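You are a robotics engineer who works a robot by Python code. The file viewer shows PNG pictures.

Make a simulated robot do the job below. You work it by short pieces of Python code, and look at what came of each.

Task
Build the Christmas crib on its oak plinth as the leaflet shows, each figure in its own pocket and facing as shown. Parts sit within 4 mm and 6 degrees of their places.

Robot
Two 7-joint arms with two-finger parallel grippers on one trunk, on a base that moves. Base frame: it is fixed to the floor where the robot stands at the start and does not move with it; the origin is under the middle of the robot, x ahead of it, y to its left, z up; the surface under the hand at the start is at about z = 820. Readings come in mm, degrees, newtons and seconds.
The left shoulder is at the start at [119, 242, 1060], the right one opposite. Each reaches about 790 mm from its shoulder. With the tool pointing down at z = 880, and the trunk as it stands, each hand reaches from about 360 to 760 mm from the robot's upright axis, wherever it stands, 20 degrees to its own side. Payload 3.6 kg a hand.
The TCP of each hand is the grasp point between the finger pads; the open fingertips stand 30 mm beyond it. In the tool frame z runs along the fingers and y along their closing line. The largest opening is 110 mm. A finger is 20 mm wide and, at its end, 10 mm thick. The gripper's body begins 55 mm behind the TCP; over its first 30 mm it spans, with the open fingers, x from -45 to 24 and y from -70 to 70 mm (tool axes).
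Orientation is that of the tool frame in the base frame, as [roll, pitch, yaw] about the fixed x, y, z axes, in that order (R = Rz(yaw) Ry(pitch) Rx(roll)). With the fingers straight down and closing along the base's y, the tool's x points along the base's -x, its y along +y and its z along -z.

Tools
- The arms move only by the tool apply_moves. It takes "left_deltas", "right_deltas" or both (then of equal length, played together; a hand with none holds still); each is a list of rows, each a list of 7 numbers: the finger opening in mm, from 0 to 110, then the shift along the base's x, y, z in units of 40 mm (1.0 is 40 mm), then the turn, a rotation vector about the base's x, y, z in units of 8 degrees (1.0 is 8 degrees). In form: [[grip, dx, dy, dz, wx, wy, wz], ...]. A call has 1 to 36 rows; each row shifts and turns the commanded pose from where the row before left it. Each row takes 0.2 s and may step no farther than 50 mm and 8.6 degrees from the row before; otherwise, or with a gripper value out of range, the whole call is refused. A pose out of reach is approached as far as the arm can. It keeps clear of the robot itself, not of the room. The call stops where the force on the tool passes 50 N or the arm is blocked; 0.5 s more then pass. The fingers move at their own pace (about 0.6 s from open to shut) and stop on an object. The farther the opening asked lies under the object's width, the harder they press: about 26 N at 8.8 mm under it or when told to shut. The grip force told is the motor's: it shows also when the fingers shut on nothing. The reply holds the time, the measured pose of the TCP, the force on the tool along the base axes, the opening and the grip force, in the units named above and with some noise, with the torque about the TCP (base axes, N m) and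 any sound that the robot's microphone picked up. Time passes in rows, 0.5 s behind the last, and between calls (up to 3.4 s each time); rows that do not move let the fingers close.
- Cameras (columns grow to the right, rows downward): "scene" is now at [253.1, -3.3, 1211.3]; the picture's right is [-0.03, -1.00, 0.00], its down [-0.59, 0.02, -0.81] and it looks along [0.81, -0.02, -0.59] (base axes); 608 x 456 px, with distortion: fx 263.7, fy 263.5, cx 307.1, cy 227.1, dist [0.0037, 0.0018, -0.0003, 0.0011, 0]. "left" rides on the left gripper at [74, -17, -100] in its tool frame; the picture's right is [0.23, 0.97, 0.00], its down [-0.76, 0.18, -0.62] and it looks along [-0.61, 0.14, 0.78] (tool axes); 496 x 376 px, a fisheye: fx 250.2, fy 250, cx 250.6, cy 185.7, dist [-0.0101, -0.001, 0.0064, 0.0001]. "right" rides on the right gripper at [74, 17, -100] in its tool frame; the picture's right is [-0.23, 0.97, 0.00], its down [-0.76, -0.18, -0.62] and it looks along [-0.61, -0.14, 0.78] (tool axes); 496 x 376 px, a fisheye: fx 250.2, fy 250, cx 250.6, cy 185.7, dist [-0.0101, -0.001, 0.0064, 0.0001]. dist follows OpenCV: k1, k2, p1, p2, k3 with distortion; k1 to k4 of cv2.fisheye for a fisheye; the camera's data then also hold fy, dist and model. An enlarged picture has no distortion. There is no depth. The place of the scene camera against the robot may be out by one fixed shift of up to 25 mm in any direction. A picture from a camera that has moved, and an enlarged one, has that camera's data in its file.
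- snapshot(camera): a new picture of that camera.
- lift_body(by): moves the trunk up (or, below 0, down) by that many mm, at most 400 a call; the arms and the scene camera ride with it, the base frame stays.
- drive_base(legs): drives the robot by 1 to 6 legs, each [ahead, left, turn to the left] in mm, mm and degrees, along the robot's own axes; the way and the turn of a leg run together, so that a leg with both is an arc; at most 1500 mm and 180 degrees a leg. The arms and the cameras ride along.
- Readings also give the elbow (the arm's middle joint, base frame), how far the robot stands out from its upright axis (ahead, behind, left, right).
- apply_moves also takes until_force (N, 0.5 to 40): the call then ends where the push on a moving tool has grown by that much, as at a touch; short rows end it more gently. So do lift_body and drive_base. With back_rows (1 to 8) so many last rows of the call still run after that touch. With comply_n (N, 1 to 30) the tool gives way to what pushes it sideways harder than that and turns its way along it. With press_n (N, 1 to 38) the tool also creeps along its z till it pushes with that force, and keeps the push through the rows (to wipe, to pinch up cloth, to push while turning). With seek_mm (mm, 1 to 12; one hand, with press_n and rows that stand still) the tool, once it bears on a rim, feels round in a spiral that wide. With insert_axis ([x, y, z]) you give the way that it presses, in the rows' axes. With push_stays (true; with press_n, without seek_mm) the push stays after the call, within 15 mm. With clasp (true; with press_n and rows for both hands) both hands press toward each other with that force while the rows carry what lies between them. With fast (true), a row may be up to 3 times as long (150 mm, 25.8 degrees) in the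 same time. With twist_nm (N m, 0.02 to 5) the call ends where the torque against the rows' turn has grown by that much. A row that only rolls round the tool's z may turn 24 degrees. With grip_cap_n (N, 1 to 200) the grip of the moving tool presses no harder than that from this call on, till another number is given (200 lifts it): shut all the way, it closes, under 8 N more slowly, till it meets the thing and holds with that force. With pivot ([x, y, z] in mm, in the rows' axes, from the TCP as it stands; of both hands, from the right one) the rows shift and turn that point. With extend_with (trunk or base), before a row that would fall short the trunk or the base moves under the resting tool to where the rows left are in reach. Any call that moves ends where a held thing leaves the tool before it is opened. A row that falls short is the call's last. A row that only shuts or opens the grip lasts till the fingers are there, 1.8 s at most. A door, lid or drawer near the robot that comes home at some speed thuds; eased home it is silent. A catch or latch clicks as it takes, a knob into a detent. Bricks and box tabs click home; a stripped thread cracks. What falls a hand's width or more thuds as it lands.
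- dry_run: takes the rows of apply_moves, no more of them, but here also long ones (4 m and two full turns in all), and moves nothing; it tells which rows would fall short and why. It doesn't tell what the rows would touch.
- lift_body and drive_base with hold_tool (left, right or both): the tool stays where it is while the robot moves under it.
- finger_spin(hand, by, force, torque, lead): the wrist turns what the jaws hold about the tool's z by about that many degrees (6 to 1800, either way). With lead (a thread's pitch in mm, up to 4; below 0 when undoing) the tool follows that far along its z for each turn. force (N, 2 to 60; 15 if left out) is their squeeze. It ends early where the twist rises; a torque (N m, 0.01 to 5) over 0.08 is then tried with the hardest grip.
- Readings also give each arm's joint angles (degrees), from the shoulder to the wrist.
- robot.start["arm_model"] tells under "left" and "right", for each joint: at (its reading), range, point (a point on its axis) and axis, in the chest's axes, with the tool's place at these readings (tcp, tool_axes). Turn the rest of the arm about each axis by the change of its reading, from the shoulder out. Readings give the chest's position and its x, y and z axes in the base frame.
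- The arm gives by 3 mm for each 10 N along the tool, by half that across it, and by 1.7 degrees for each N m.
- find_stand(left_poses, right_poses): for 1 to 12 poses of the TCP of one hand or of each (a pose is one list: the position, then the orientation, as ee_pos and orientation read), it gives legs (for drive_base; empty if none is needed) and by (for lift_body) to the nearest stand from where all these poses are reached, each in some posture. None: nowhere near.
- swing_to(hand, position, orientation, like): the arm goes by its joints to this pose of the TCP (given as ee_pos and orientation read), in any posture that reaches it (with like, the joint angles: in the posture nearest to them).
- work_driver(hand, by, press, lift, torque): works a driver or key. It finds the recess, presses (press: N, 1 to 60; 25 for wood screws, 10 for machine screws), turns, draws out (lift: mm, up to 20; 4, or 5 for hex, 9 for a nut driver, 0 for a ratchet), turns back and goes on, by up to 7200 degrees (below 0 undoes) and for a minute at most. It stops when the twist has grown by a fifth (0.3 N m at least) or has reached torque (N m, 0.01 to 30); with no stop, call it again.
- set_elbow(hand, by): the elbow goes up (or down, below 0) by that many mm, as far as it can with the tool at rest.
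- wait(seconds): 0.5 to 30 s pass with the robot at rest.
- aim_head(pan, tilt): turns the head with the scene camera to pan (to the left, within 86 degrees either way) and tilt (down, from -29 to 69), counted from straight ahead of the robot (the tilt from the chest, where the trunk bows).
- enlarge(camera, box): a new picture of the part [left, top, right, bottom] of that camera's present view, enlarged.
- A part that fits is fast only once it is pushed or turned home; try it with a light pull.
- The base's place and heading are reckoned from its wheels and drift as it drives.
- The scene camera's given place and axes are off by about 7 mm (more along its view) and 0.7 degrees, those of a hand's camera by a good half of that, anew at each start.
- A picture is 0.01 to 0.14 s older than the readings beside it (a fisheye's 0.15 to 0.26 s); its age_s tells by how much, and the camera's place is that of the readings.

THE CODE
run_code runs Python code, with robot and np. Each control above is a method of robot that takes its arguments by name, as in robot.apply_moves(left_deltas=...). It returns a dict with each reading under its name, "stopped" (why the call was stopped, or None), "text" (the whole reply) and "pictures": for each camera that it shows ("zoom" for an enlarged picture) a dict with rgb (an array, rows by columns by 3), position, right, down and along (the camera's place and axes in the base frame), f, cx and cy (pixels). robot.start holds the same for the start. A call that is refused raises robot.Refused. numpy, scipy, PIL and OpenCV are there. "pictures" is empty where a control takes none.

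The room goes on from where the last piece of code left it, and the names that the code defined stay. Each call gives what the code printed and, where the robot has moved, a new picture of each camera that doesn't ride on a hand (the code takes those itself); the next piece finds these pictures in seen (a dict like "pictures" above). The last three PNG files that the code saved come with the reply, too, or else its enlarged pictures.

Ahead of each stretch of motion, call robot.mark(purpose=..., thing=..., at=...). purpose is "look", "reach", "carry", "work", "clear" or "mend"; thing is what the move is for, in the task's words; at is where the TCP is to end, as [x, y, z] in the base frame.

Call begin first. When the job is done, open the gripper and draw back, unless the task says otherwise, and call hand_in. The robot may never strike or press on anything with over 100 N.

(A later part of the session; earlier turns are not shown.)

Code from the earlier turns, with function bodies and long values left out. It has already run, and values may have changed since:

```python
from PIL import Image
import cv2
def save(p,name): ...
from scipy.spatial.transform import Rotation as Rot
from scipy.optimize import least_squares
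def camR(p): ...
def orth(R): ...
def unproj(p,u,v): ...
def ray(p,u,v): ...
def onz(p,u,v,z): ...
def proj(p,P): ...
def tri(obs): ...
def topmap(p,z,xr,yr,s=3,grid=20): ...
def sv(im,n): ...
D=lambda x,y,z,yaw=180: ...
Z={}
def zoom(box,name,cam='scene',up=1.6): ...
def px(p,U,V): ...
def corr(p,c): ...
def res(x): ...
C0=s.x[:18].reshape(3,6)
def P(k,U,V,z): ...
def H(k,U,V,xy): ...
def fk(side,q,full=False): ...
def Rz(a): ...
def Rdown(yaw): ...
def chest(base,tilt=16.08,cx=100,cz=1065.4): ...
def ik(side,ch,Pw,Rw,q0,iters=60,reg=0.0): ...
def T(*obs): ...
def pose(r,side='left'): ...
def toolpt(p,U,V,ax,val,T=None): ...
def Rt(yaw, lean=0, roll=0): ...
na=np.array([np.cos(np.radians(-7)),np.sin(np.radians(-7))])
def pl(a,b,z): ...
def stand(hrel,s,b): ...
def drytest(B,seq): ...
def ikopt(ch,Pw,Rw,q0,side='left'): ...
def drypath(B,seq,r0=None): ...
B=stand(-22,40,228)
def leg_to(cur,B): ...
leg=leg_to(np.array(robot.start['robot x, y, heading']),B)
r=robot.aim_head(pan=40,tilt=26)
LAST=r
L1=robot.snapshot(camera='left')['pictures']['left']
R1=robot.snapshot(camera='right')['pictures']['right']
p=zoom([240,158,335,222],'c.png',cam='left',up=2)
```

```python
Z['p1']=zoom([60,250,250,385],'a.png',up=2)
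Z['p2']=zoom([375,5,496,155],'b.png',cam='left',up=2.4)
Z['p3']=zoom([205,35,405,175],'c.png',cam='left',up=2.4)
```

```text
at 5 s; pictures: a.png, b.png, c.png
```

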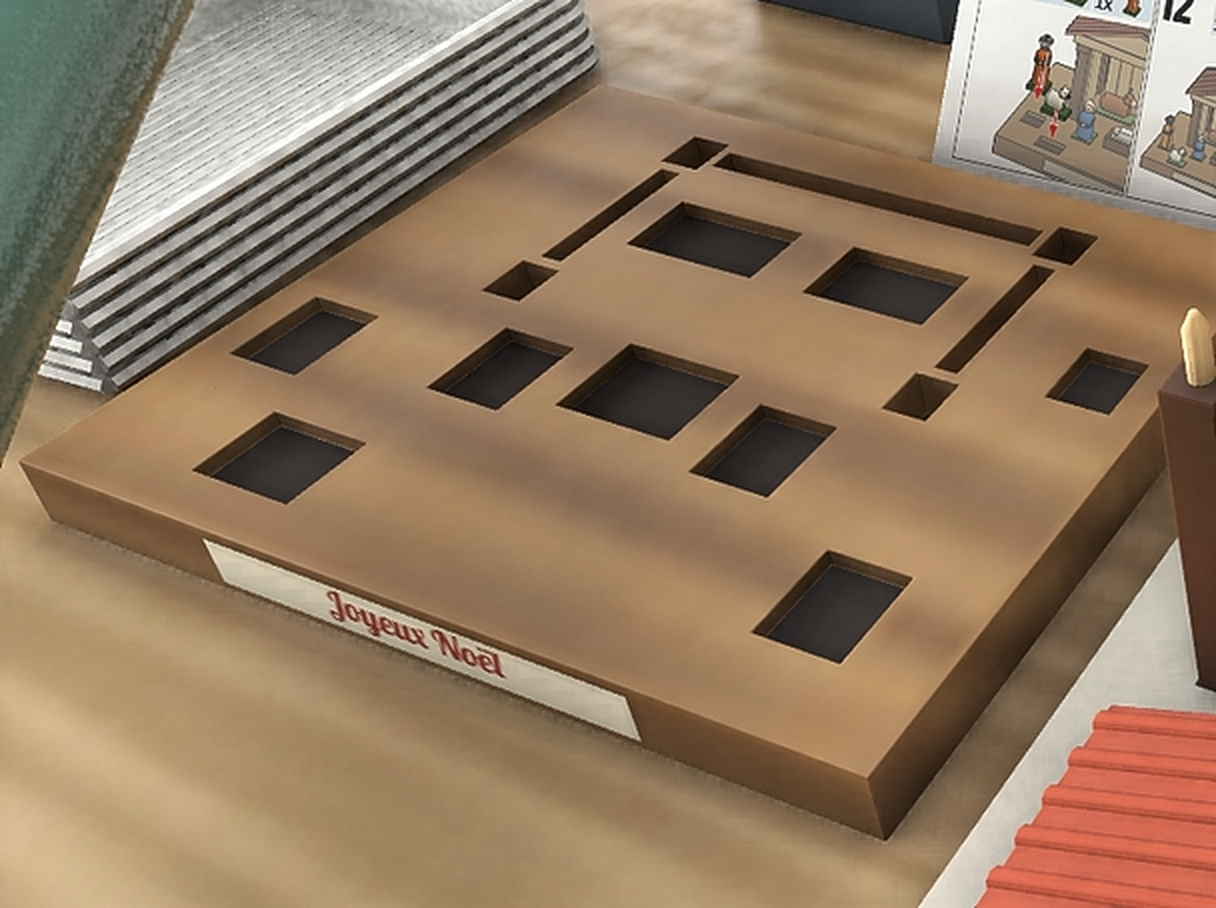

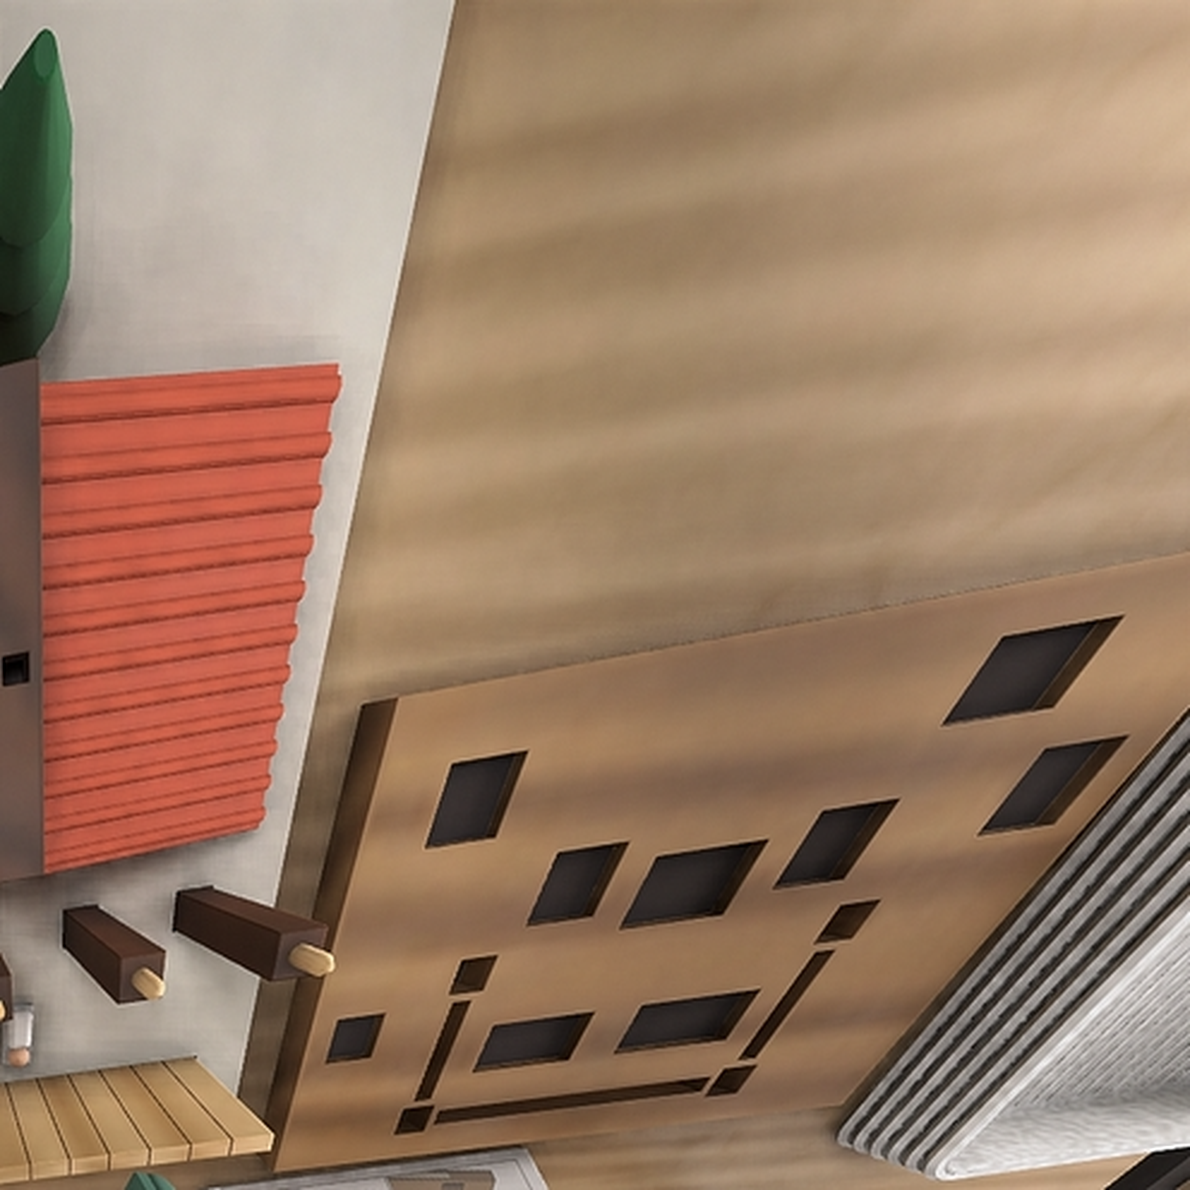

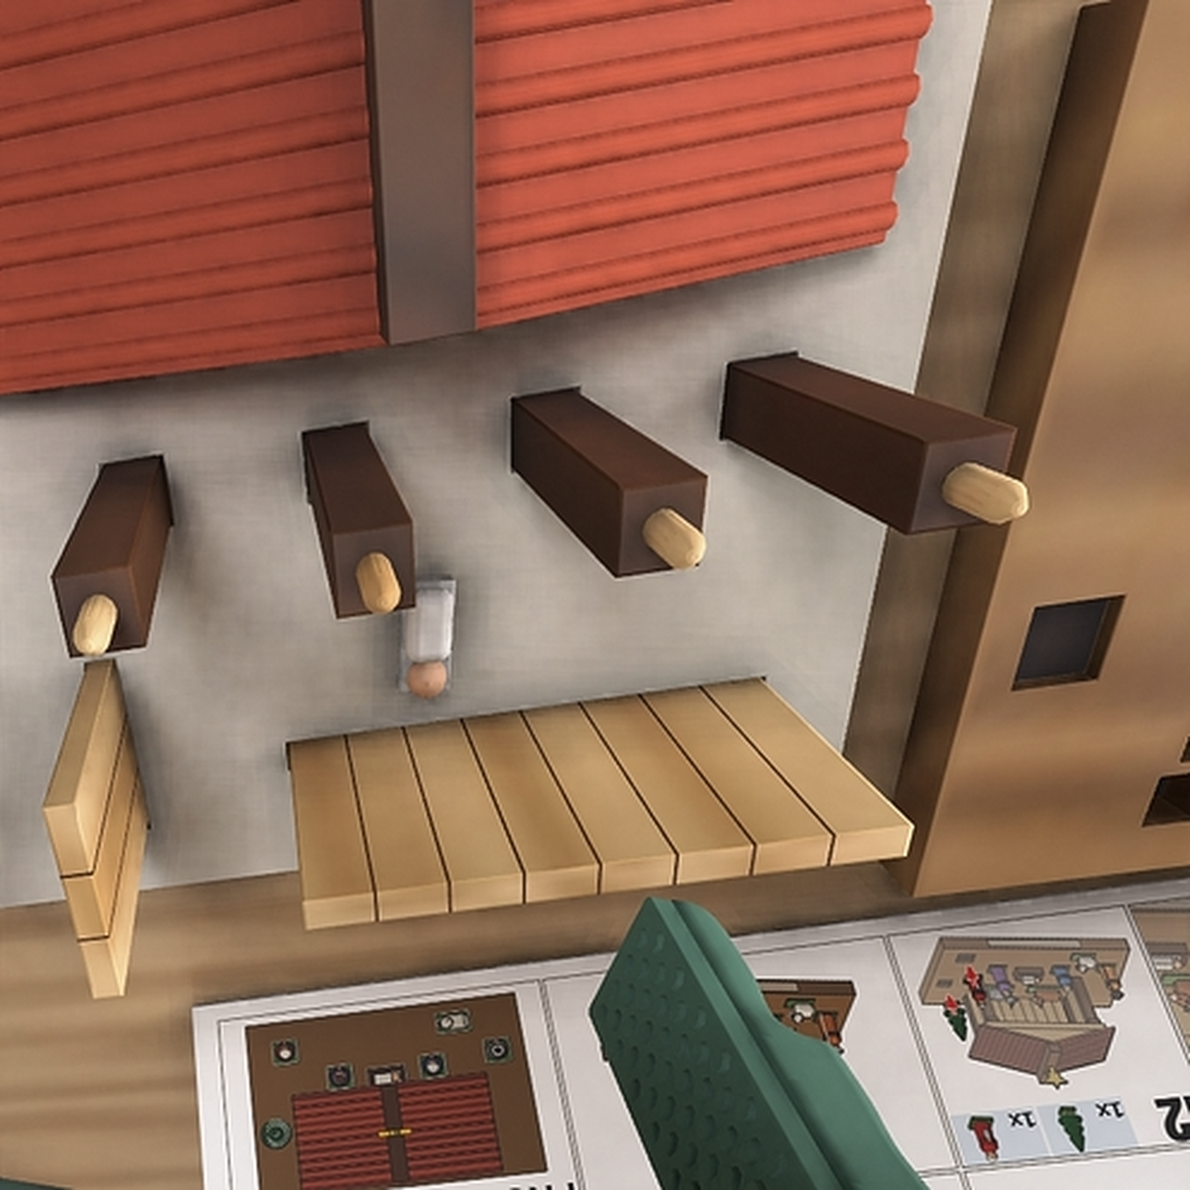

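```python
from scipy.ndimage import map_coordinates, gaussian_filter
c1=dict(sheep=[(192,470),(287,504),(367,442),(274,411)],shep=[(230,352),(293,376),(378,315),(317,296)],mary=[(427,386),(495,410),(574,348),(508,327)],manger=[(556,404),(668,441),(740,376),(632,343)],jos=[(690,471),(768,498),(837,427),(761,404)],red=[(751,631),(840,663),(914,578),(830,550)],tree=[(1045,396),(1109,414),(1149,365),(1088,348)],ox=[(627,243),(750,278),(802,233),(684,201)],donk=[(803,292),(921,325),(969,278),(855,247)],pFL=[(483,289),(519,301),(559,270),(523,260)],pFR=[(882,407),(924,421),(959,385),(917,372)],pBL=[(662,160),(695,169),(728,145),(696,136)],pBR=[(1032,255),(1071,266),(1098,238),(1060,227)],wL=[(543,257),(560,262),(677,173),(661,169)],wR=[(935,368),(954,374),(1054,270),(1035,265)],wB=[(713,164),(1030,246),(1044,233),(728,152)])
c2=dict(red=[(528,750),(453,762),(425,848),(498,838)],jos=[(628,841),(558,851),(526,926),(594,918)],manger=[(768,839),(657,856),(620,929),(724,914)],mary=[(900,798),(824,810),(773,889),(846,877)],sheep=[(1125,615),(1002,636),(942,725),(1057,706)],shep=[(1129,735),(1044,747),(977,835),(1058,823)],tree=[(385,1013),(336,1019),(325,1063),(373,1057)],donk=[(594,1012),(494,1025),(473,1072),(570,1059)],ox=[(759,990),(643,1005),(614,1053),(724,1039)],pFR=[(497,955),(458,960),(449,995),(487,990)],pFL=[(880,899),(836,905),(814,943),(857,937)],pBR=[(435,1105),(402,1109),(394,1134),(427,1130)],pBL=[(757,1065),(720,1070),(703,1097),(740,1092)])
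PK=list(c1)
def rect(m): a,b,da,db=m; return np.array([[a-da/2,b+db/2,0],[a-da/2,b-db/2,0],[a+da/2,b-db/2,0],[a+da/2,b+db/2,0]])
def w(PP,X): return np.asarray(X,float)@Rz(PP[3]).T+PP[:3]
PP=np.array([814.2,413.9,845,-7.])
M={}
for n in PK:
    q=np.array([P(corr(Z['p1'],C0[0]),*c,845) for c in c1[n]]);q=(q-PP[:3])@Rz(-7);M[n]=np.array([*q.mean(0)[:2],(q[2:,0]-q[:2,0]).mean(),(q[[0,3],1]-q[[1,2],1]).mean()])
def res(x):
    cs,cl,pp=x[:6],x[6:12],x[12:16];m=dict(zip(PK,x[16:].reshape(-1,4)));r=[]
    for k,c,cc in (('p1',cs,c1),('p2',cl,c2)):
        q=corr(Z[k],c)
        for n in cc: r+=list((proj(q,w(pp,rect(m[n])))-np.array([px(Z[k],*u) for u in cc[n]])).ravel()*2)
    r+=list((cs-C0[0])/[8,8,8,.4,.4,.4])+list(cl/[2.5,2.5,2.5,.3,.3,.3])+[(pp[2]-845)/2]
    r+=[10*(m['pFL'][0]+m['pFR'][0]),10*(m['pFL'][1]+m['pFR'][1])]
    return np.array(r)
s=least_squares(res,np.r_[C0[0],np.zeros(6),PP,np.array([M[n] for n in PK]).ravel()],loss='soft_l1')
CS,CL,PP=s.x[:6],s.x[6:12],s.x[12:16];M=dict(zip(PK,s.x[16:].reshape(-1,4)));print(CS,CL,PP,np.sqrt(np.mean(s.fun**2)))
for n in PK: print(n,M[n])
```

```text
[ 1.79 -5.68 -9.88 -1.29 -0.29 -0.34] [ 0.08 -0.01  0.46  0.03  0.02 -0.1 ] [805.91 402.75 845.14  -7.96] 0.8706397798122311
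sheep [-85.94  84.27  25.22  40.23]
shep [-45.03 128.38  29.38  29.64]
mary [-34.67  53.5   29.41  29.45]
manger [-26.51   0.05  29.39  45.32]
jos [-33.99 -53.14  29.43  29.61]
red [ -72.9  -113.16   29.55   29.66]
tree [  25.38 -132.98   23.1    23.74]
ox [39.91 37.08 25.41 54.56]
donk [ 40.16 -37.66  25.22  49.08]
pFL [-0.53 83.67 16.04 16.87]
pFR [  0.53 -83.67  16.43  16.55]
pBL [77.79 83.3  16.13 16.81]
pBR [ 78.4  -83.95  16.17  16.67]
wL [38.11 83.3  53.36  7.83]
wR [ 39.26 -83.7   54.01   7.67]
wB [ 78.15  -0.32   7.88 143.79]
at 5 s; pictures: none, as the robot has not moved
```

```python
RX=np.diag([1.,-1,-1]);YAW=[151.]
def state(r=None):
    r=r or LAST;T,R=pose(r);e=Rot.from_matrix(R@RX).as_euler('ZYX',degrees=True);e[0]+=360*np.round((YAW[0]-e[0])/360);return np.r_[T,e]
GR=[110.]
def mkrows(s0,wps,blend=40,v=42,wv=7.6,acc=0.4,vend=None):
    W=np.array([np.r_[s0,GR[0]]]+[np.array(x,float) for x in wps]);pts=[W[0]]
    bl=blend if hasattr(blend,'__len__') else [blend]*len(W)
    for i in range(1,len(W)-1):
        d0=np.linalg.norm((W[i]-W[i-1])[:3]);d1=np.linalg.norm((W[i+1]-W[i])[:3]);f0=min(.5,bl[i-1]/max(d0,1e-6));f1=min(.5,bl[i-1]/max(d1,1e-6))
        A=W[i]+(W[i-1]-W[i])*f0;C=W[i]+(W[i+1]-W[i])*f1
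        pts+=list(np.linspace(pts[-1],A,30)[1:]);pts+=[(1-t)**2*A+2*t*(1-t)*W[i]+t*t*C for t in np.linspace(0,1,30)[1:]]
    pts+=list(np.linspace(pts[-1],W[-1],30)[1:]);pts=np.array(pts)
    Rs=Rot.from_matrix([Rt(*p[3:6]) for p in pts]);ang=np.degrees((Rs[1:]*Rs[:-1].inv()).magnitude())
    c=np.r_[0,np.cumsum(np.maximum(np.linalg.norm(np.diff(pts[:,:3],axis=0),axis=1)/v,ang/wv)+1e-9)];L=c[-1]
    n=1
    while True:
        k=np.arange(n);sp=np.minimum(1,np.minimum((k+.7)*acc,(n-k-.3)*acc))
        if sp.sum()>=L:break
        n+=1
    u=np.r_[0,np.cumsum(sp)]*L/sp.sum();S=np.array([np.interp(u,c,pts[:,j]) for j in range(7)]).T
    rows=[]
    for a,b in zip(S[:-1],S[1:]):
        rv=Rot.from_matrix(Rt(*b[3:6])@Rt(*a[3:6]).T).as_rotvec(degrees=True);rows.append([float(np.clip(b[6],0,110)),*map(float,(b[:3]-a[:3])/40),*map(float,rv/8)])
    return rows,S
def brief(r):
    print('t',r['t'],'st',state(r).round(2),'F',r['left_force'],'tq',r['left_torque'],'grip',r['left_grip_width'],r['left_grasp_force'],'q',np.round(r['left_joint angles']).astype(int),'stop:',r['stopped'])
    ex=[l for l in r['text'].split('\n') if not any(l.startswith(k) for k in ('t:','left_','right_','trunk tr','robot x','stands out','chest','head pan'))]
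    if ex: print('  >',' | '.join(ex))
def go(wps,blend=40,v=42,acc=0.4,still=0,check=True,right=None,**kw):
    global LAST
    rows,S=mkrows(state(),wps,blend,v,acc=acc);rows+=[[rows[-1][0],0,0,0,0,0,0]]*still
    if check and len(rows)<=36:
        t=robot.dry_run(left_deltas=rows)['text']
        if 'every row' not in t: print('NOT RUN',t);return None
    for i in range(0,len(rows),36):
        a=dict(left_deltas=rows[i:i+36])
        if right is not None:
            k=np.arange(len(rows));ww=np.sin(np.pi*(k+.5)/len(rows));ww/=ww.sum();a['right_deltas']=[[110,*map(float,np.array(right)*x/40),0,0,0] for x in ww][i:i+36]
        r=robot.apply_moves(**a,**kw);LAST=r
        if r['stopped']:break
    YAW[0]=S[-1][3];GR[0]=S[-1][6];brief(r);return r
def cal(p): return corr(p,{'scene':CS,'left':CL}.get(p['cam'],C0[2]))
def PC(p,U,V,z): q=cal(Z[p] if isinstance(p,str) else p);return onz(q,*px(q,U,V),z)
def zat(X,half,name,cam='left',up=2):
    # enlarge round the world point X; half = half width in mm
    sn=robot.snapshot(camera=cam)['pictures'][cam];sn['cam']=cam;q=cal(sn);X=np.array(X,float);c=proj(q,X);d=np.linalg.norm(X-q['position']);h=max(half/d*sn['f'],30)
    Hh,Ww=sn['rgb'].shape[:2];hy=h*.75 if cam=='scene' else h
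    p=zoom([max(0,c[0]-h),max(0,c[1]-hy),min(Ww,c[0]+h),min(Hh,c[1]+hy)],name,cam,up);p['tool']=pose(LAST);p['t']=LAST['t'];return p
Z['o1']=zat([755,-160,850],90,'a.png','scene')
Z['o2']=zat([640,-110,850],90,'b.png','left')
```

```text
at 5 s; pictures: a.png, b.png
```

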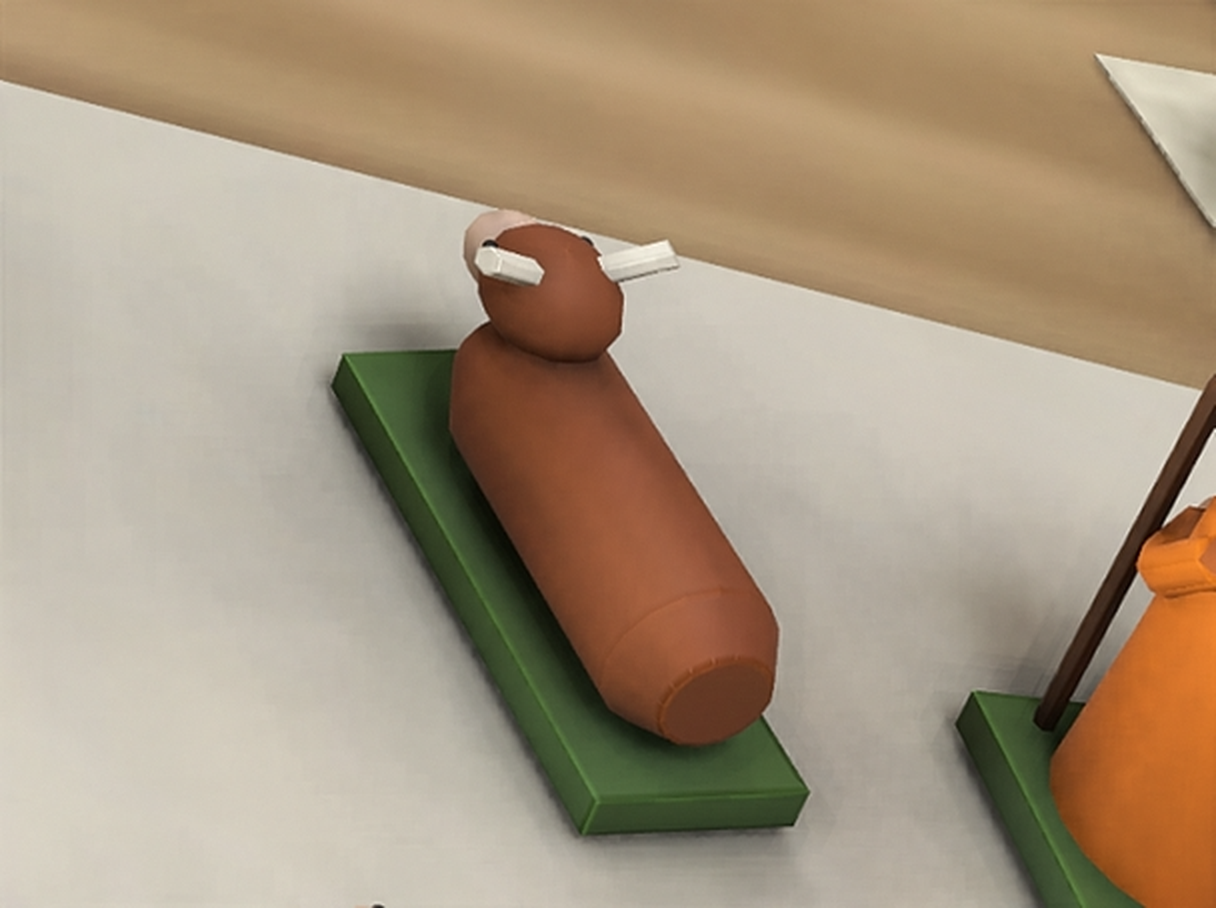

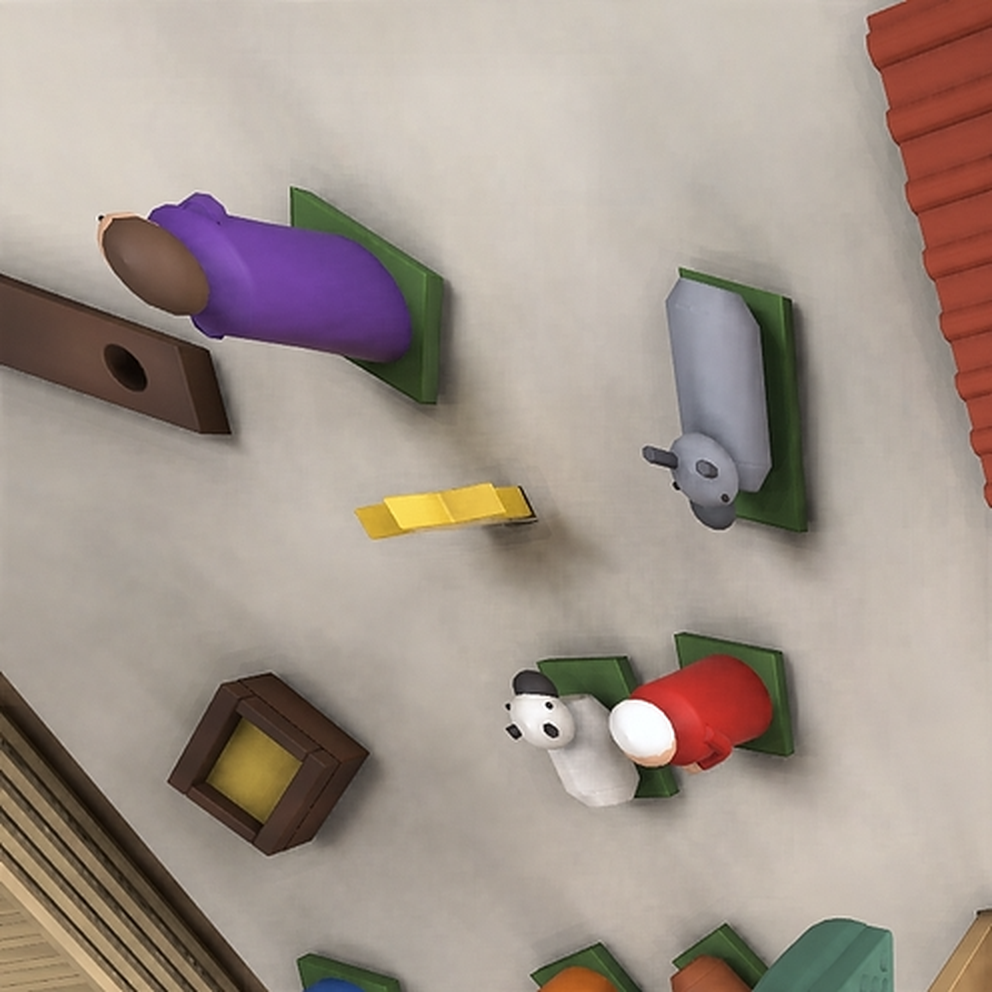

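```python
def hd(v): return np.degrees(np.arctan2(v[1],v[0]))
q=[PC('o1',*x,840.5) for x in [(343,354),(597,797),(809,792)]];print(q,(q[0]+q[2])/2,hd(q[0]-q[1]),np.linalg.norm(q[0]-q[1]),np.linalg.norm(q[2]-q[1]))
print('hand: ox corners',PC('o2',722,929,840.5),PC('o2',672,962,840.5),'shep',PC('o2',596,947,840.5))
q=[PC('o2',*x,840.5) for x in [(679,270),(783,298),(797,528)]];print('donkey',q,(q[0]+q[2])/2,hd(q[2]-q[1]),np.linalg.norm(q[0]-q[1]),np.linalg.norm(q[2]-q[1]))
print(H(cal(Z['o1']),597,797,PC('o1',583,834,834)))
c=PC('o1',700,812,834)[:2]+np.array([np.cos(.24),np.sin(.24)])*4
print('body axis',H(cal(Z['o1']),715,700,c))
```

```text
[array([ 770.57, -137.16,  840.5 ]), array([ 719.38, -150.61,  840.5 ]), array([ 724.6, -173.4,  840.5])] [ 747.59 -155.28  840.5 ] 14.720277940420955 52.929772586517096 23.382978882283123
hand: ox corners [ 718.37 -146.53  840.5 ] [ 723.78 -170.59  840.5 ] shep [ 712.01 -192.57  840.5 ]
donkey [array([576.19, -58.23, 840.5 ]), array([587.23, -36.86, 840.5 ]), array([627.89, -59.1 , 840.5 ])] [602.04 -58.67 840.5 ] -28.67426629155584 24.05062234414777 46.34509138284566
[ 719.4  -150.62  840.47]
body axis [ 728.27 -163.28  847.7 ]
at 5 s; pictures: none, as the robot has not moved
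```

```python
robot.mark(purpose='reach',thing='ox',at=[742,-153,873])
go([[742,-153,1000,194,0,0,55],[742,-153,915,194,0,0,46]],blend=60)
Z['o3']=zat([746,-152,850],60,'a.png')
Z['o4']=zat([746,-152,870],90,'b.png','scene')
```

```text
t 7.4 st [ 740.  -153.6  914.8  194.     0.     0.1] F [0.2, 0.5, 0.5] tq [0.03, 0.01, 0.0] grip 46.8 0.1 q [ 123   14 -107   79  138  -97  133] stop: None
  > left joints allow a turn about the tool's z of: [340.0, -60.0]
at 7 s; pictures: scene, a.png, b.png
```

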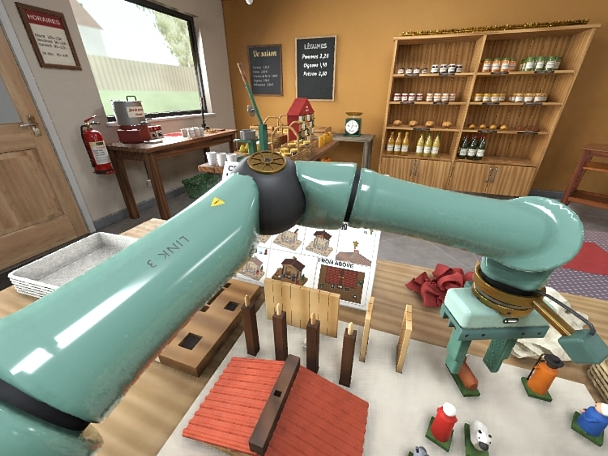

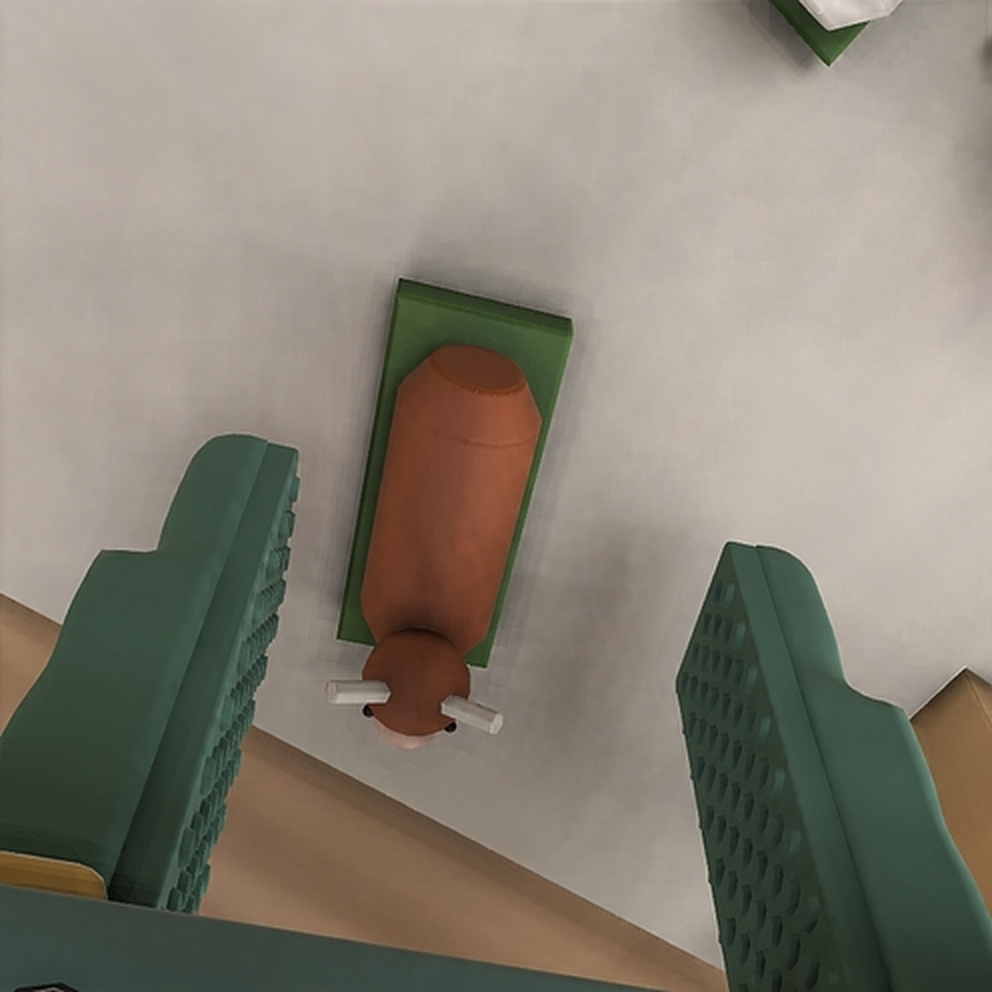

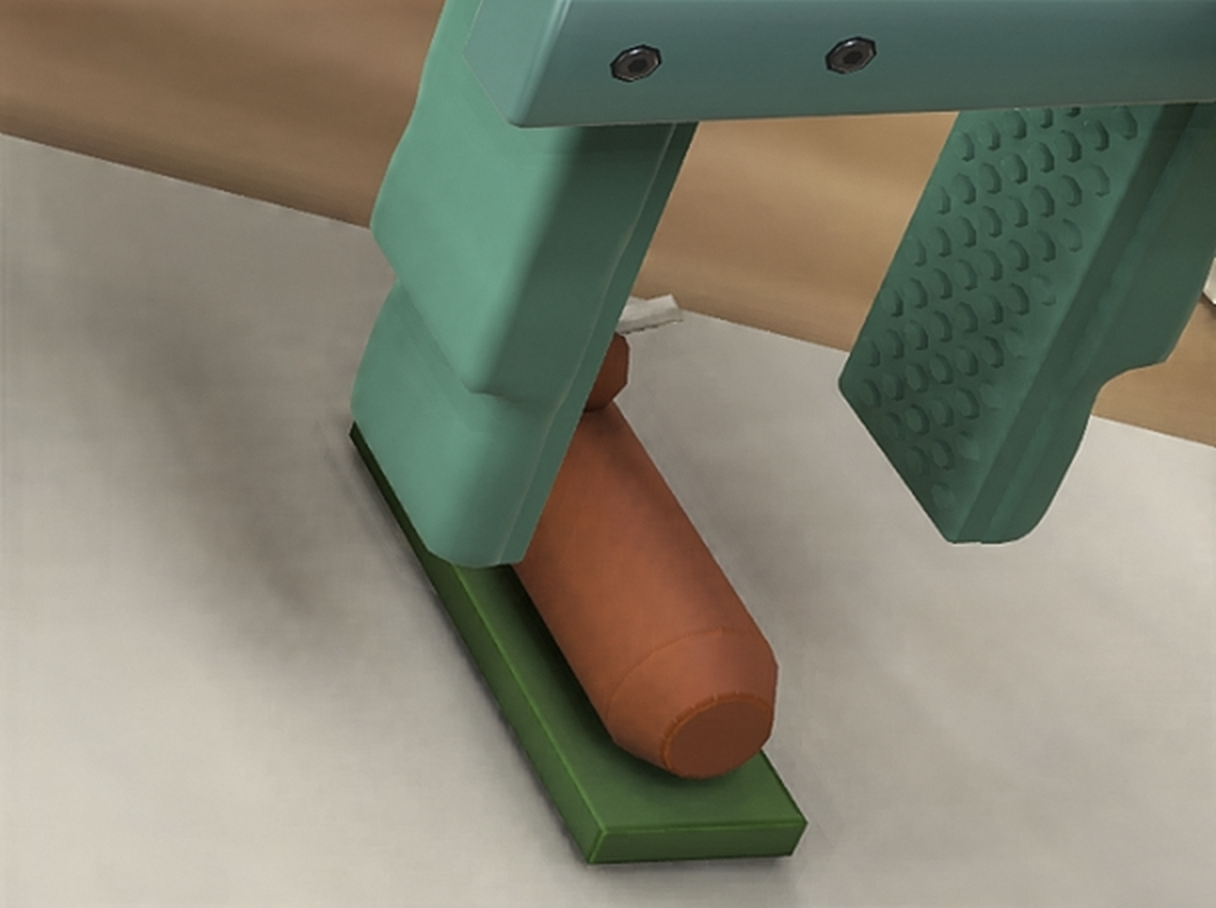

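```python
OBS=[('o1','ox1',343,354),('o1','ox2',597,797),('o1','ox3',809,792),('o1','ox2b',583,834),('o1','ox3b',793,825),
('o4','ox1',354,423),('o4','ox2',604,829),('o4','ox3',807,823),('o4','ox2b',590,863),('o4','ox3b',790,854),
('o3','ox1',487,667),('o3','ox4',337,638),('o3','ox2',572,335),('o3','ox3',398,296),('o3','ox2b',572,319),('o3','ox3b',400,279),
('o2','ox2',722,929),('o2','ox3',672,962),('o2','ox2b',727,924),
('o1','hornR',672,254),('o3','hornR',331,691),('o1','hornL',487,260),('o3','hornL',497,720),('o1','rump',715,700),('o3','rump',478,369)]
FOBS=[('o3',297,447,1,-1),('o3',726,543,1,1),('o3',677,682,-1,1),('o4',951,541,1,-1),('o4',839,384,-1,-1),('o4',524,562,1,1)]
Z['o3']['w']=Z['o4']['w']=46.8
for k in ('l3',): Z[k]['tool']=pose(robot.start);Z[k]['w']=110.1
FOBS+=[('l3',390,842,1,-1),('l3',893,951,1,1),('l3',857,1017,-1,1)]
def bundle(verbose=True):
    global CS,CL,PP,WP,FP
    names=sorted({o[1] for o in OBS});X0=[tri([(cal(Z[k]),*px(Z[k],u,v)) for k,n2,u,v in OBS if n2==n])[0] if sum(o[1]==n for o in OBS)>1 else [PC(k,u,v,840.5) for k,n2,u,v in OBS if n2==n][0] for n in names]
    def res(x):
        cs,cl,pp,fp=x[:6],x[6:12],x[12:16],x[16:19];X=dict(zip(names,x[19:].reshape(-1,3)));r=[]
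        Q={k:corr(Z[k],cs if Z[k]['cam']=='scene' else cl) for k in {o[0] for o in OBS+FOBS}|{'p1','p2'}}
        for k,cc in (('p1',c1),('p2',c2)):
            for n in cc: r+=list((proj(Q[k],w(pp,rect(M[n])))-np.array([px(Z[k],*u) for u in cc[n]])).ravel()*.5)
        for k,n,u,v in OBS: r+=list(proj(Q[k],X[n])-px(Z[k],u,v))
        for k,u,v,sx,sy in FOBS:
            T,R=Z[k]['tool'];r+=list((proj(Q[k],T+R@[sx*fp[0],sy*(Z[k]['w']/2+fp[1]),fp[2]])-px(Z[k],u,v))*.7)
        r+=list((cs-C0[0])/[8,8,8,.6,.6,.6])+list(cl/[2.5,2.5,2.5,.3,.3,.3])+list((fp-[10,0,30])/[1,1,1.])
        r+=[3*(X[n][2]-X['ox2'][2]) for n in ('ox1','ox3','ox4')]
        return np.array(r)
    s=least_squares(res,np.r_[CS,CL,PP,10,0,30,np.ravel(X0)],loss='soft_l1')
    CS,CL,PP,FP=s.x[:6],s.x[6:12],s.x[12:16],s.x[16:19];WP=dict(zip(names,s.x[19:].reshape(-1,3)))
    print(CS,CL,PP,FP,np.sqrt(np.mean(s.fun**2)));print(s.fun[232:].round(1))
    for n in names: print(n,WP[n])
bundle()
```

```text
[ 1.97 -9.36 -6.55 -1.14 -0.08 -0.28] [ 1.63  6.82 -0.03 -0.1  -0.21 -0.09] [812.83 401.97 848.03  -8.14] [ 9.6   0.74 30.29] 0.6360928938042058
[-0.6  0.7 -0.   0.8  0.1 -0.2  0.   0.  -0.3 -0.2  2.6 -8.9 -0.4  0.1
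 -0.3 -0.2 -0.   0.1  0.2  0.1  0.6 -0.1  0.  -0.  -0.3  0.7 -0.1 -1.9
 -0.1  0.3 -0.  -0.2 -1.2  0.7  0.6  0.1 -0.2 -0.3 -0.  -0.3  0.  -0.3
  0.1  0.7 -0.1  1.2  0.1  0.2  0.   0.4  0.4  0.3 -0.1 -0.4 -1.   0.
  0.2  0.1  0.5 -0.3 -0.4 -0.5  1.6 -1.1  0.5 -0.5  0.7 -0.3 -0.  -0.5
 -0.  -0.9  0.6  0.2  0.7  2.7 -0.  -0.3 -0.7 -0.3 -0.4  0.7  0.3 -0.4
  0.1  0. ]
hornL [ 763.07 -142.27  877.42]
hornR [ 768.52 -163.42  877.26]
ox1 [ 775.97 -137.86  842.46]
ox2 [ 724.48 -151.14  842.61]
ox2b [ 724.08 -151.09  836.8 ]
ox3 [ 729.84 -174.06  842.65]
ox3b [ 730.02 -174.18  836.37]
ox4 [ 782.   -161.18  842.61]
rump [ 730.34 -161.8   854.08]
at 7 s; pictures: none, as the robot has not moved
```

```python
OBS=[o for o in OBS if o[:2]!=('o4','ox1')]
def grip(wd=0,cap=None,n=1):
    global LAST
    kw={} if cap is None else dict(grip_cap_n=cap)
    r=robot.apply_moves(left_deltas=[[wd,0,0,0,0,0,0]]*n,**kw);LAST=r;GR[0]=wd;brief(r);return r
go([[747.5,-157.5,895,194.2,0,0,42],[747.5,-157.5,876,194.2,0,0,40]],v=20,blend=15)
grip(0,18)
Z['o5']=zat([750,-156,850],50,'a.png')
```

```text
t 9.6 st [ 747.8 -157.1  875.9  194.     0.    -0. ] F [-0.6, 0.2, -0.6] tq [0.02, 0.0, -0.01] grip 39.9 0.1 q [ 118   14 -108   77  133  -94  131] stop: None
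  > left joints allow a turn about the tool's z of: [340.0, -60.0]
t 11.2 st [ 748.  -156.   876.9  194.     0.    -0.2] F [0.2, 0.7, 2.2] tq [0.01, 0.01, 0.05] grip 18.0 15.4 q [ 118   13 -108   77  134  -94  131] stop: None
  > left joints allow a turn about the tool's z of: [340.0, -60.0]
at 11 s; pictures: scene, a.png
```

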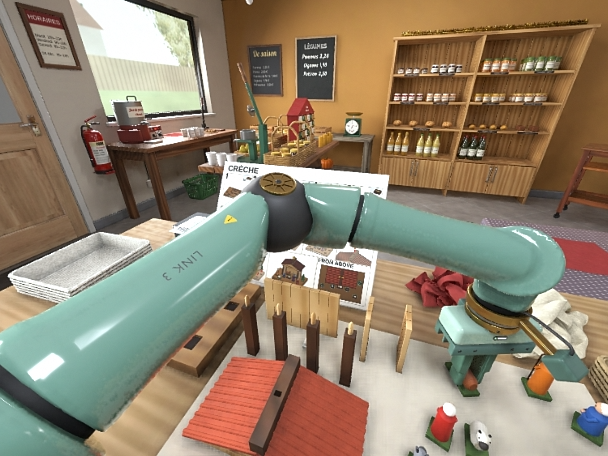

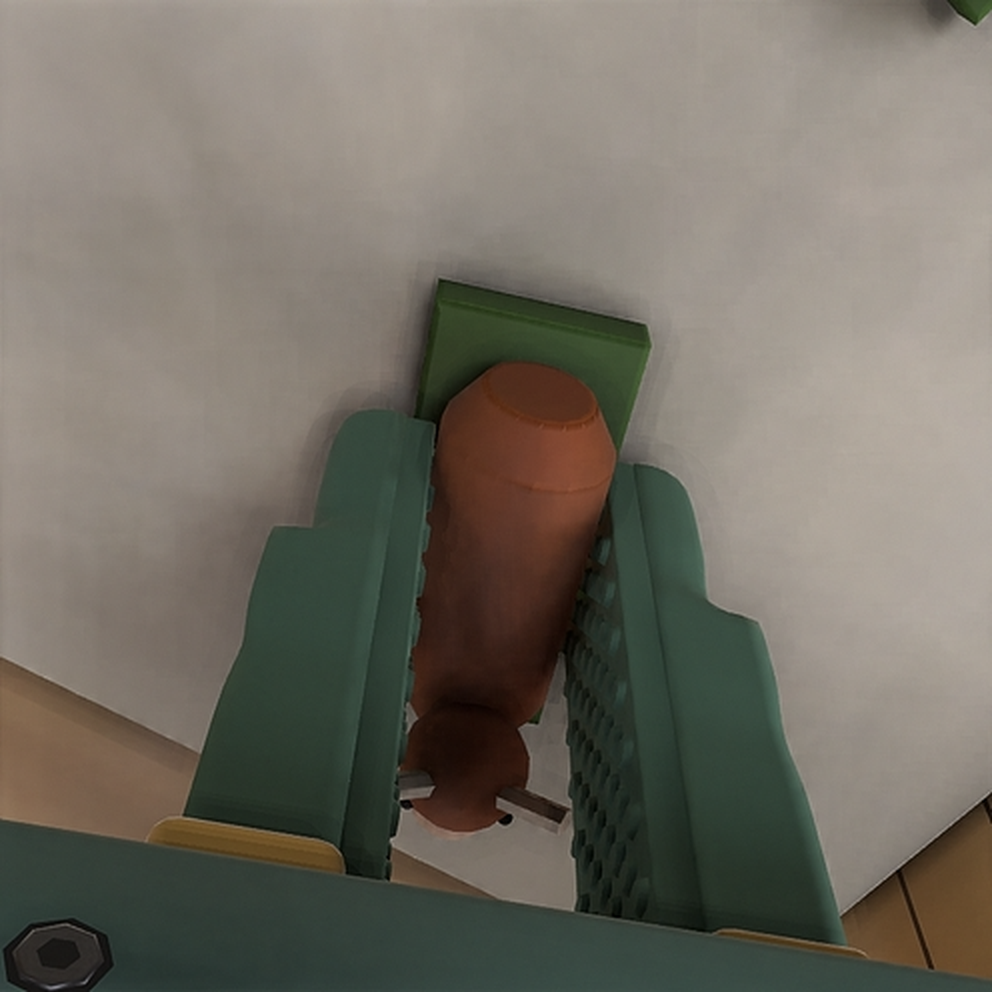

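```python
def pw(a,b,z=None):
    X=w(PP,[a,b,0]); 
    if z is not None: X[2]=z
    return X
tg=pw(*M['ox'][:2]);print(tg)
yw=PP[3]+90
e=np.array([np.cos(np.radians(yw)),np.sin(np.radians(yw))]);c=tg[:2]+5.5*e
robot.mark(purpose='carry',thing='ox',at=[*map(float,c),884])
go([[748,-156,1005,188,0,0,0],[830,330,1005,100,0,0,0],[*c,950,yw,0,0,0]],blend=[55,60])
Z['o6']=zat(pw(20,0),150,'a.png',up=2.2)
Z['o7']=zat(pw(20,0),150,'b.png','scene')
```

```text
[857.59 433.02 848.03]
t 15.8 st [859.1 438.4 950.3  82.1   0.2   0.3] F [-0.2, 0.3, -0.3] tq [-0.05, 0.01, -0.01] grip 18.0 15.8 q [ 120   93  -88   84  138 -135  -28] stop: None
  > left joints allow a turn about the tool's z of: [140.0, -200.0]
at 16 s; pictures: scene, a.png, b.png
```

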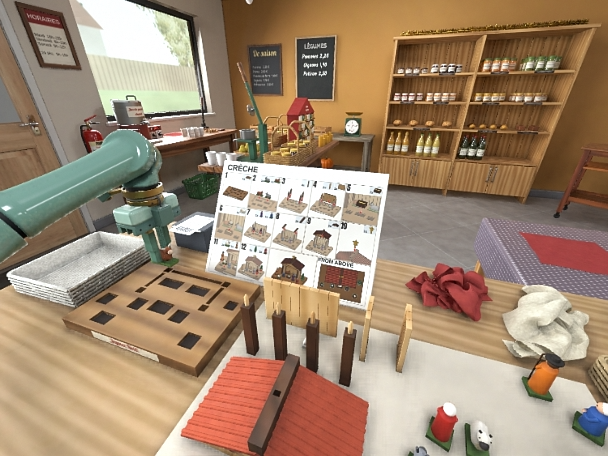

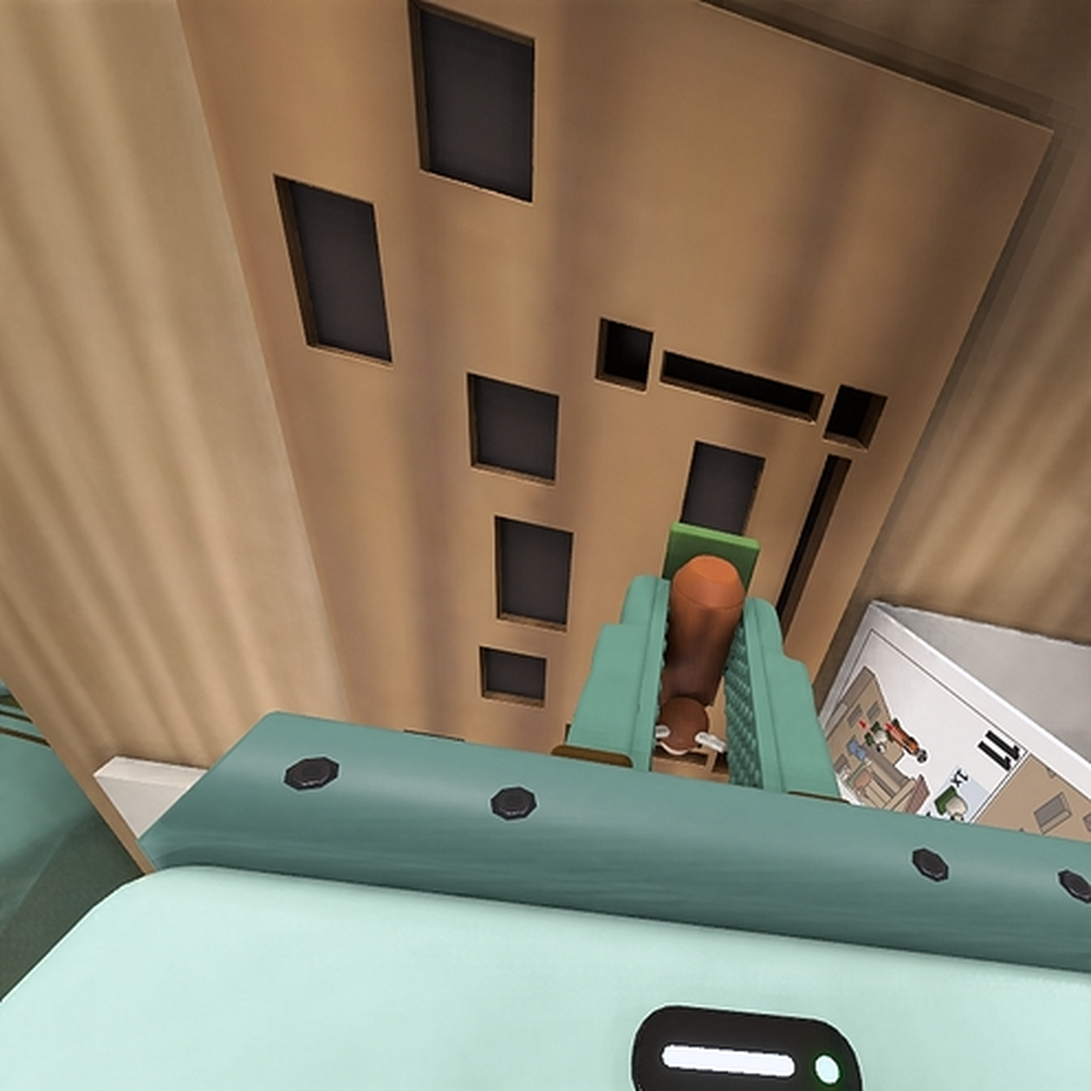

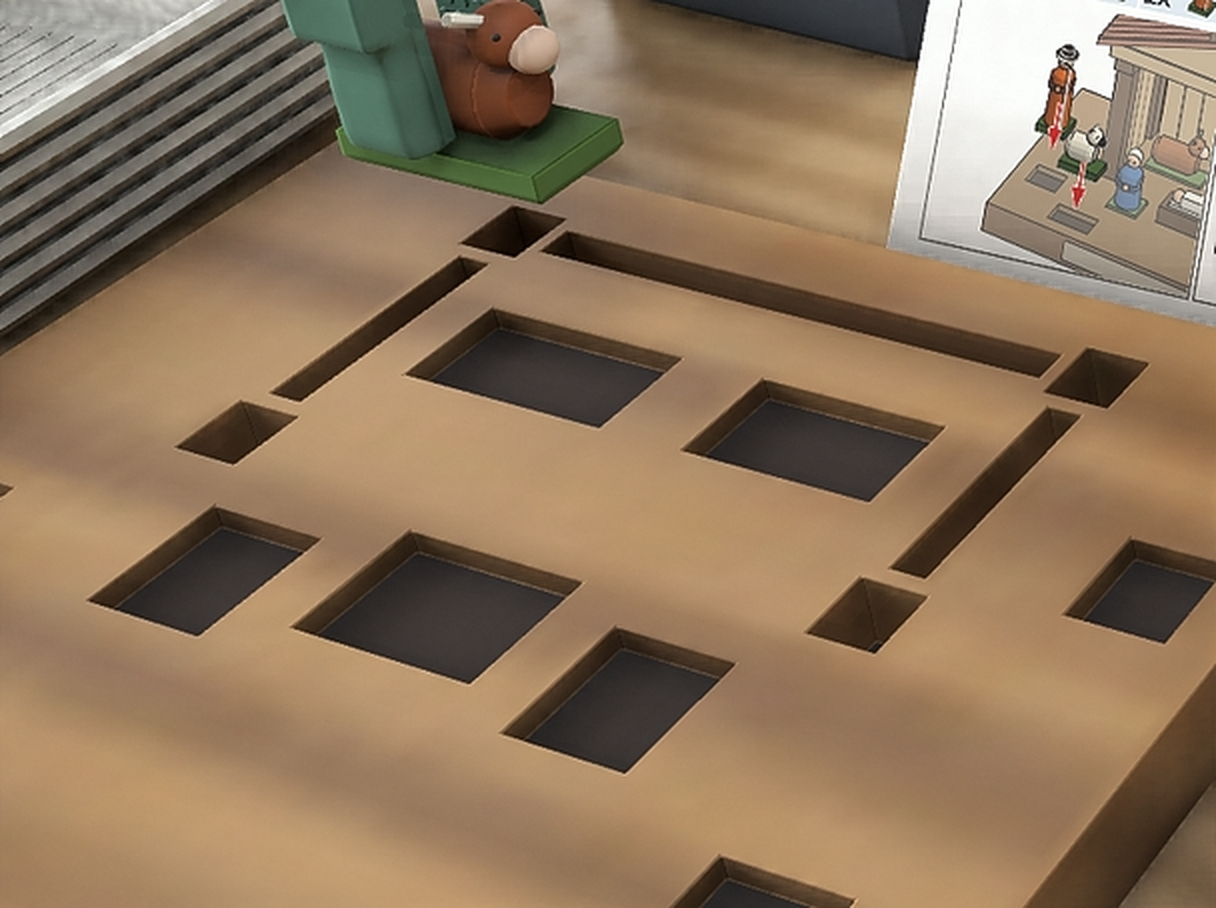

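```python
def samp(im,uv): return np.stack([map_coordinates(im[...,c],[uv[...,1],uv[...,0]],order=1,mode='nearest') for c in range(im.shape[2])],-1)
def pedges(p,pp,names=None,rad=3.,q=None,step=2.5):
    q=q or cal(p);im=gaussian_filter(np.asarray(p['rgb'],float),(0.6,0.6,0));Hh,Ww=im.shape[:2];out=[]
    for n in names or PK:
        C=w(pp,rect(M[n]))
        if ((C-q['position'])@q['along']).min()<20: continue
        uv=proj(q,C);cen=uv.mean(0)
        for e in range(4):
            A,Bq=uv[e],uv[(e+1)%4];d=Bq-A;Lp=np.linalg.norm(d)
            if Lp<5: continue
            nn=np.array([d[1],-d[0]])/Lp
            if nn@(A-cen)<0: nn=-nn
            k=int(np.clip(np.linalg.norm(C[e]-C[(e+1)%4])/step,3,14))
            for t in np.linspace(.18,.82,k):
                c=A+t*d
                if not(6<c[0]<Ww-7 and 6<c[1]<Hh-7): continue
                s=np.arange(-rad-1,rad+1.01,.25);col=samp(im,c+s[:,None]*nn);g=np.log(col.sum(1)+10);dg=g[4:]-g[:-4];i=int(np.argmax(dg))
                if i in(0,len(dg)-1) or dg[i]<.06: continue
                off=s[i+2]+.25*.5*(dg[i-1]-dg[i+1])/(dg[i-1]-2*dg[i]+dg[i+1]-1e-9)
                # level half-way between inside and outside
                s2=off+np.arange(-2,2.01,.1);gg=samp(im,c+s2[:,None]*nn).sum(1);lo,hi=gg[:4].mean(),gg[-4:].mean()
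                o=samp(im,(c+(off+2.5)*nn)[None])[0];ins=samp(im,(c+(off-2)*nn)[None])[0]
                if not(o[0]>1.12*o[1] and o[1]>1.08*o[2] and hi>1.15*lo) or ins[1]>1.08*ins[0]+3: continue
                j=np.argmax(gg>(lo+hi)/2);off=s2[j]-.05
                out.append((n,e,*(c+off*nn)))
    return out
def eres(q,pp,m,E):
    cache={n:proj(q,w(pp,rect(m[n]))) for n in {e[0] for e in E}}
    A=np.array([cache[n][e] for n,e,_,_ in E]);Bq=np.array([cache[n][(e+1)%4] for n,e,_,_ in E]);U=np.array([e[2:] for e in E]);d=Bq-A
    return (d[:,0]*(U-A)[:,1]-d[:,1]*(U-A)[:,0])/np.linalg.norm(d,axis=1)
def coarse(p,pp,names=None,rng=8,q=None):
    q=q or cal(p);im=np.log(gaussian_filter(np.asarray(p['rgb'],float).sum(2),1.)+10)[...,None];Hh,Ww=im.shape[:2];I=[];Oo=[]
    for n in names or PK:
        ri=rect(M[n]-[0,0,2,2]);ro=rect(M[n]+[0,0,2,2])
        for e in range(4):
            for t in (.2,.4,.6,.8): I.append(ri[e]*(1-t)+ri[(e+1)%4]*t);Oo.append(ro[e]*(1-t)+ro[(e+1)%4]*t)
    I=w(pp,I);Oo=w(pp,Oo);uv=proj(q,I);ok=(uv[:,0]>5)&(uv[:,0]<Ww-5)&(uv[:,1]>5)&(uv[:,1]<Hh-5)&((I-q['position'])@q['along']>20);I=I[ok];Oo=Oo[ok];best=(-9e9,)
    for dx in np.arange(-rng,rng+.1,.7):
        for dy in np.arange(-rng,rng+.1,.7):
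            d=np.array([dx,dy,0]);sc=np.clip(samp(im,proj(q,Oo+d))-samp(im,proj(q,I+d)),-.6,.6).sum()
            if sc>best[0]:best=(sc,dx,dy)
    return pp+[best[1],best[2],0,0]
def fitpl(p,names=None,rng=6,dof=(0,1,3),pp=None):
    q=cal(p);pp=coarse(p,PP.copy() if pp is None else pp,names,rng)
    for rad in (5,3,2):
        E=pedges(p,pp,names,rad)
        def f(x):
            y=pp.copy();y[list(dof)]=x;return eres(q,y,M,E)
        s=least_squares(f,pp[list(dof)],loss='cauchy',f_scale=.6);pp[list(dof)]=s.x
    return pp,E,float(np.median(abs(s.fun)))
def draw(p,polys,name,up=2,q=None,dots=None):
    q=q or cal(p);im=cv2.resize(np.asarray(p['rgb']).astype('uint8'),None,fx=up,fy=up,interpolation=cv2.INTER_CUBIC)
    for X,col in polys:
        uv=(proj(q,X)+.5)*up-.5;cv2.polylines(im,[np.round(uv*16).astype(np.int32)],True,col,1,cv2.LINE_AA,4)
    for d in dots or []: cv2.circle(im,tuple(np.round(((np.array(d[-2:])+.5)*up-.5)*16).astype(int)),20,(255,255,0),-1,cv2.LINE_AA,4)
    sv(im,name)
ED={}
Z['o6b']=zat(pw(40,55),70,None)
for k in ('p1','p2','o6','o6b','o7'):
    pp,E,e=fitpl(Z[k],rng=9,dof=(0,1,2,3));ED[k]=E;print(k,pp,len(E),e)
    if k=='o6': draw(Z[k],[(w(pp,rect(M[n])),(0,255,255)) for n in PK],'a.png',dots=E)
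Image.fromarray(Z['o6b']['rgb']).resize((992,992),Image.LANCZOS).save('b.png')
```

```text
p1 [812.46 401.87 848.35  -8.13] 604 0.21621878392334487
p2 [812.81 401.51 848.34  -8.03] 604 0.16469843154108094
o6 [817.09 408.84 849.04  -7.96] 323 0.2950373829858421
o6b [817.4  408.85 849.47  -7.92] 184 0.41208984618886996
o7 [812.27 401.55 848.47  -8.11] 476 0.3139612840745245
at 16 s; pictures: a.png, b.png
```

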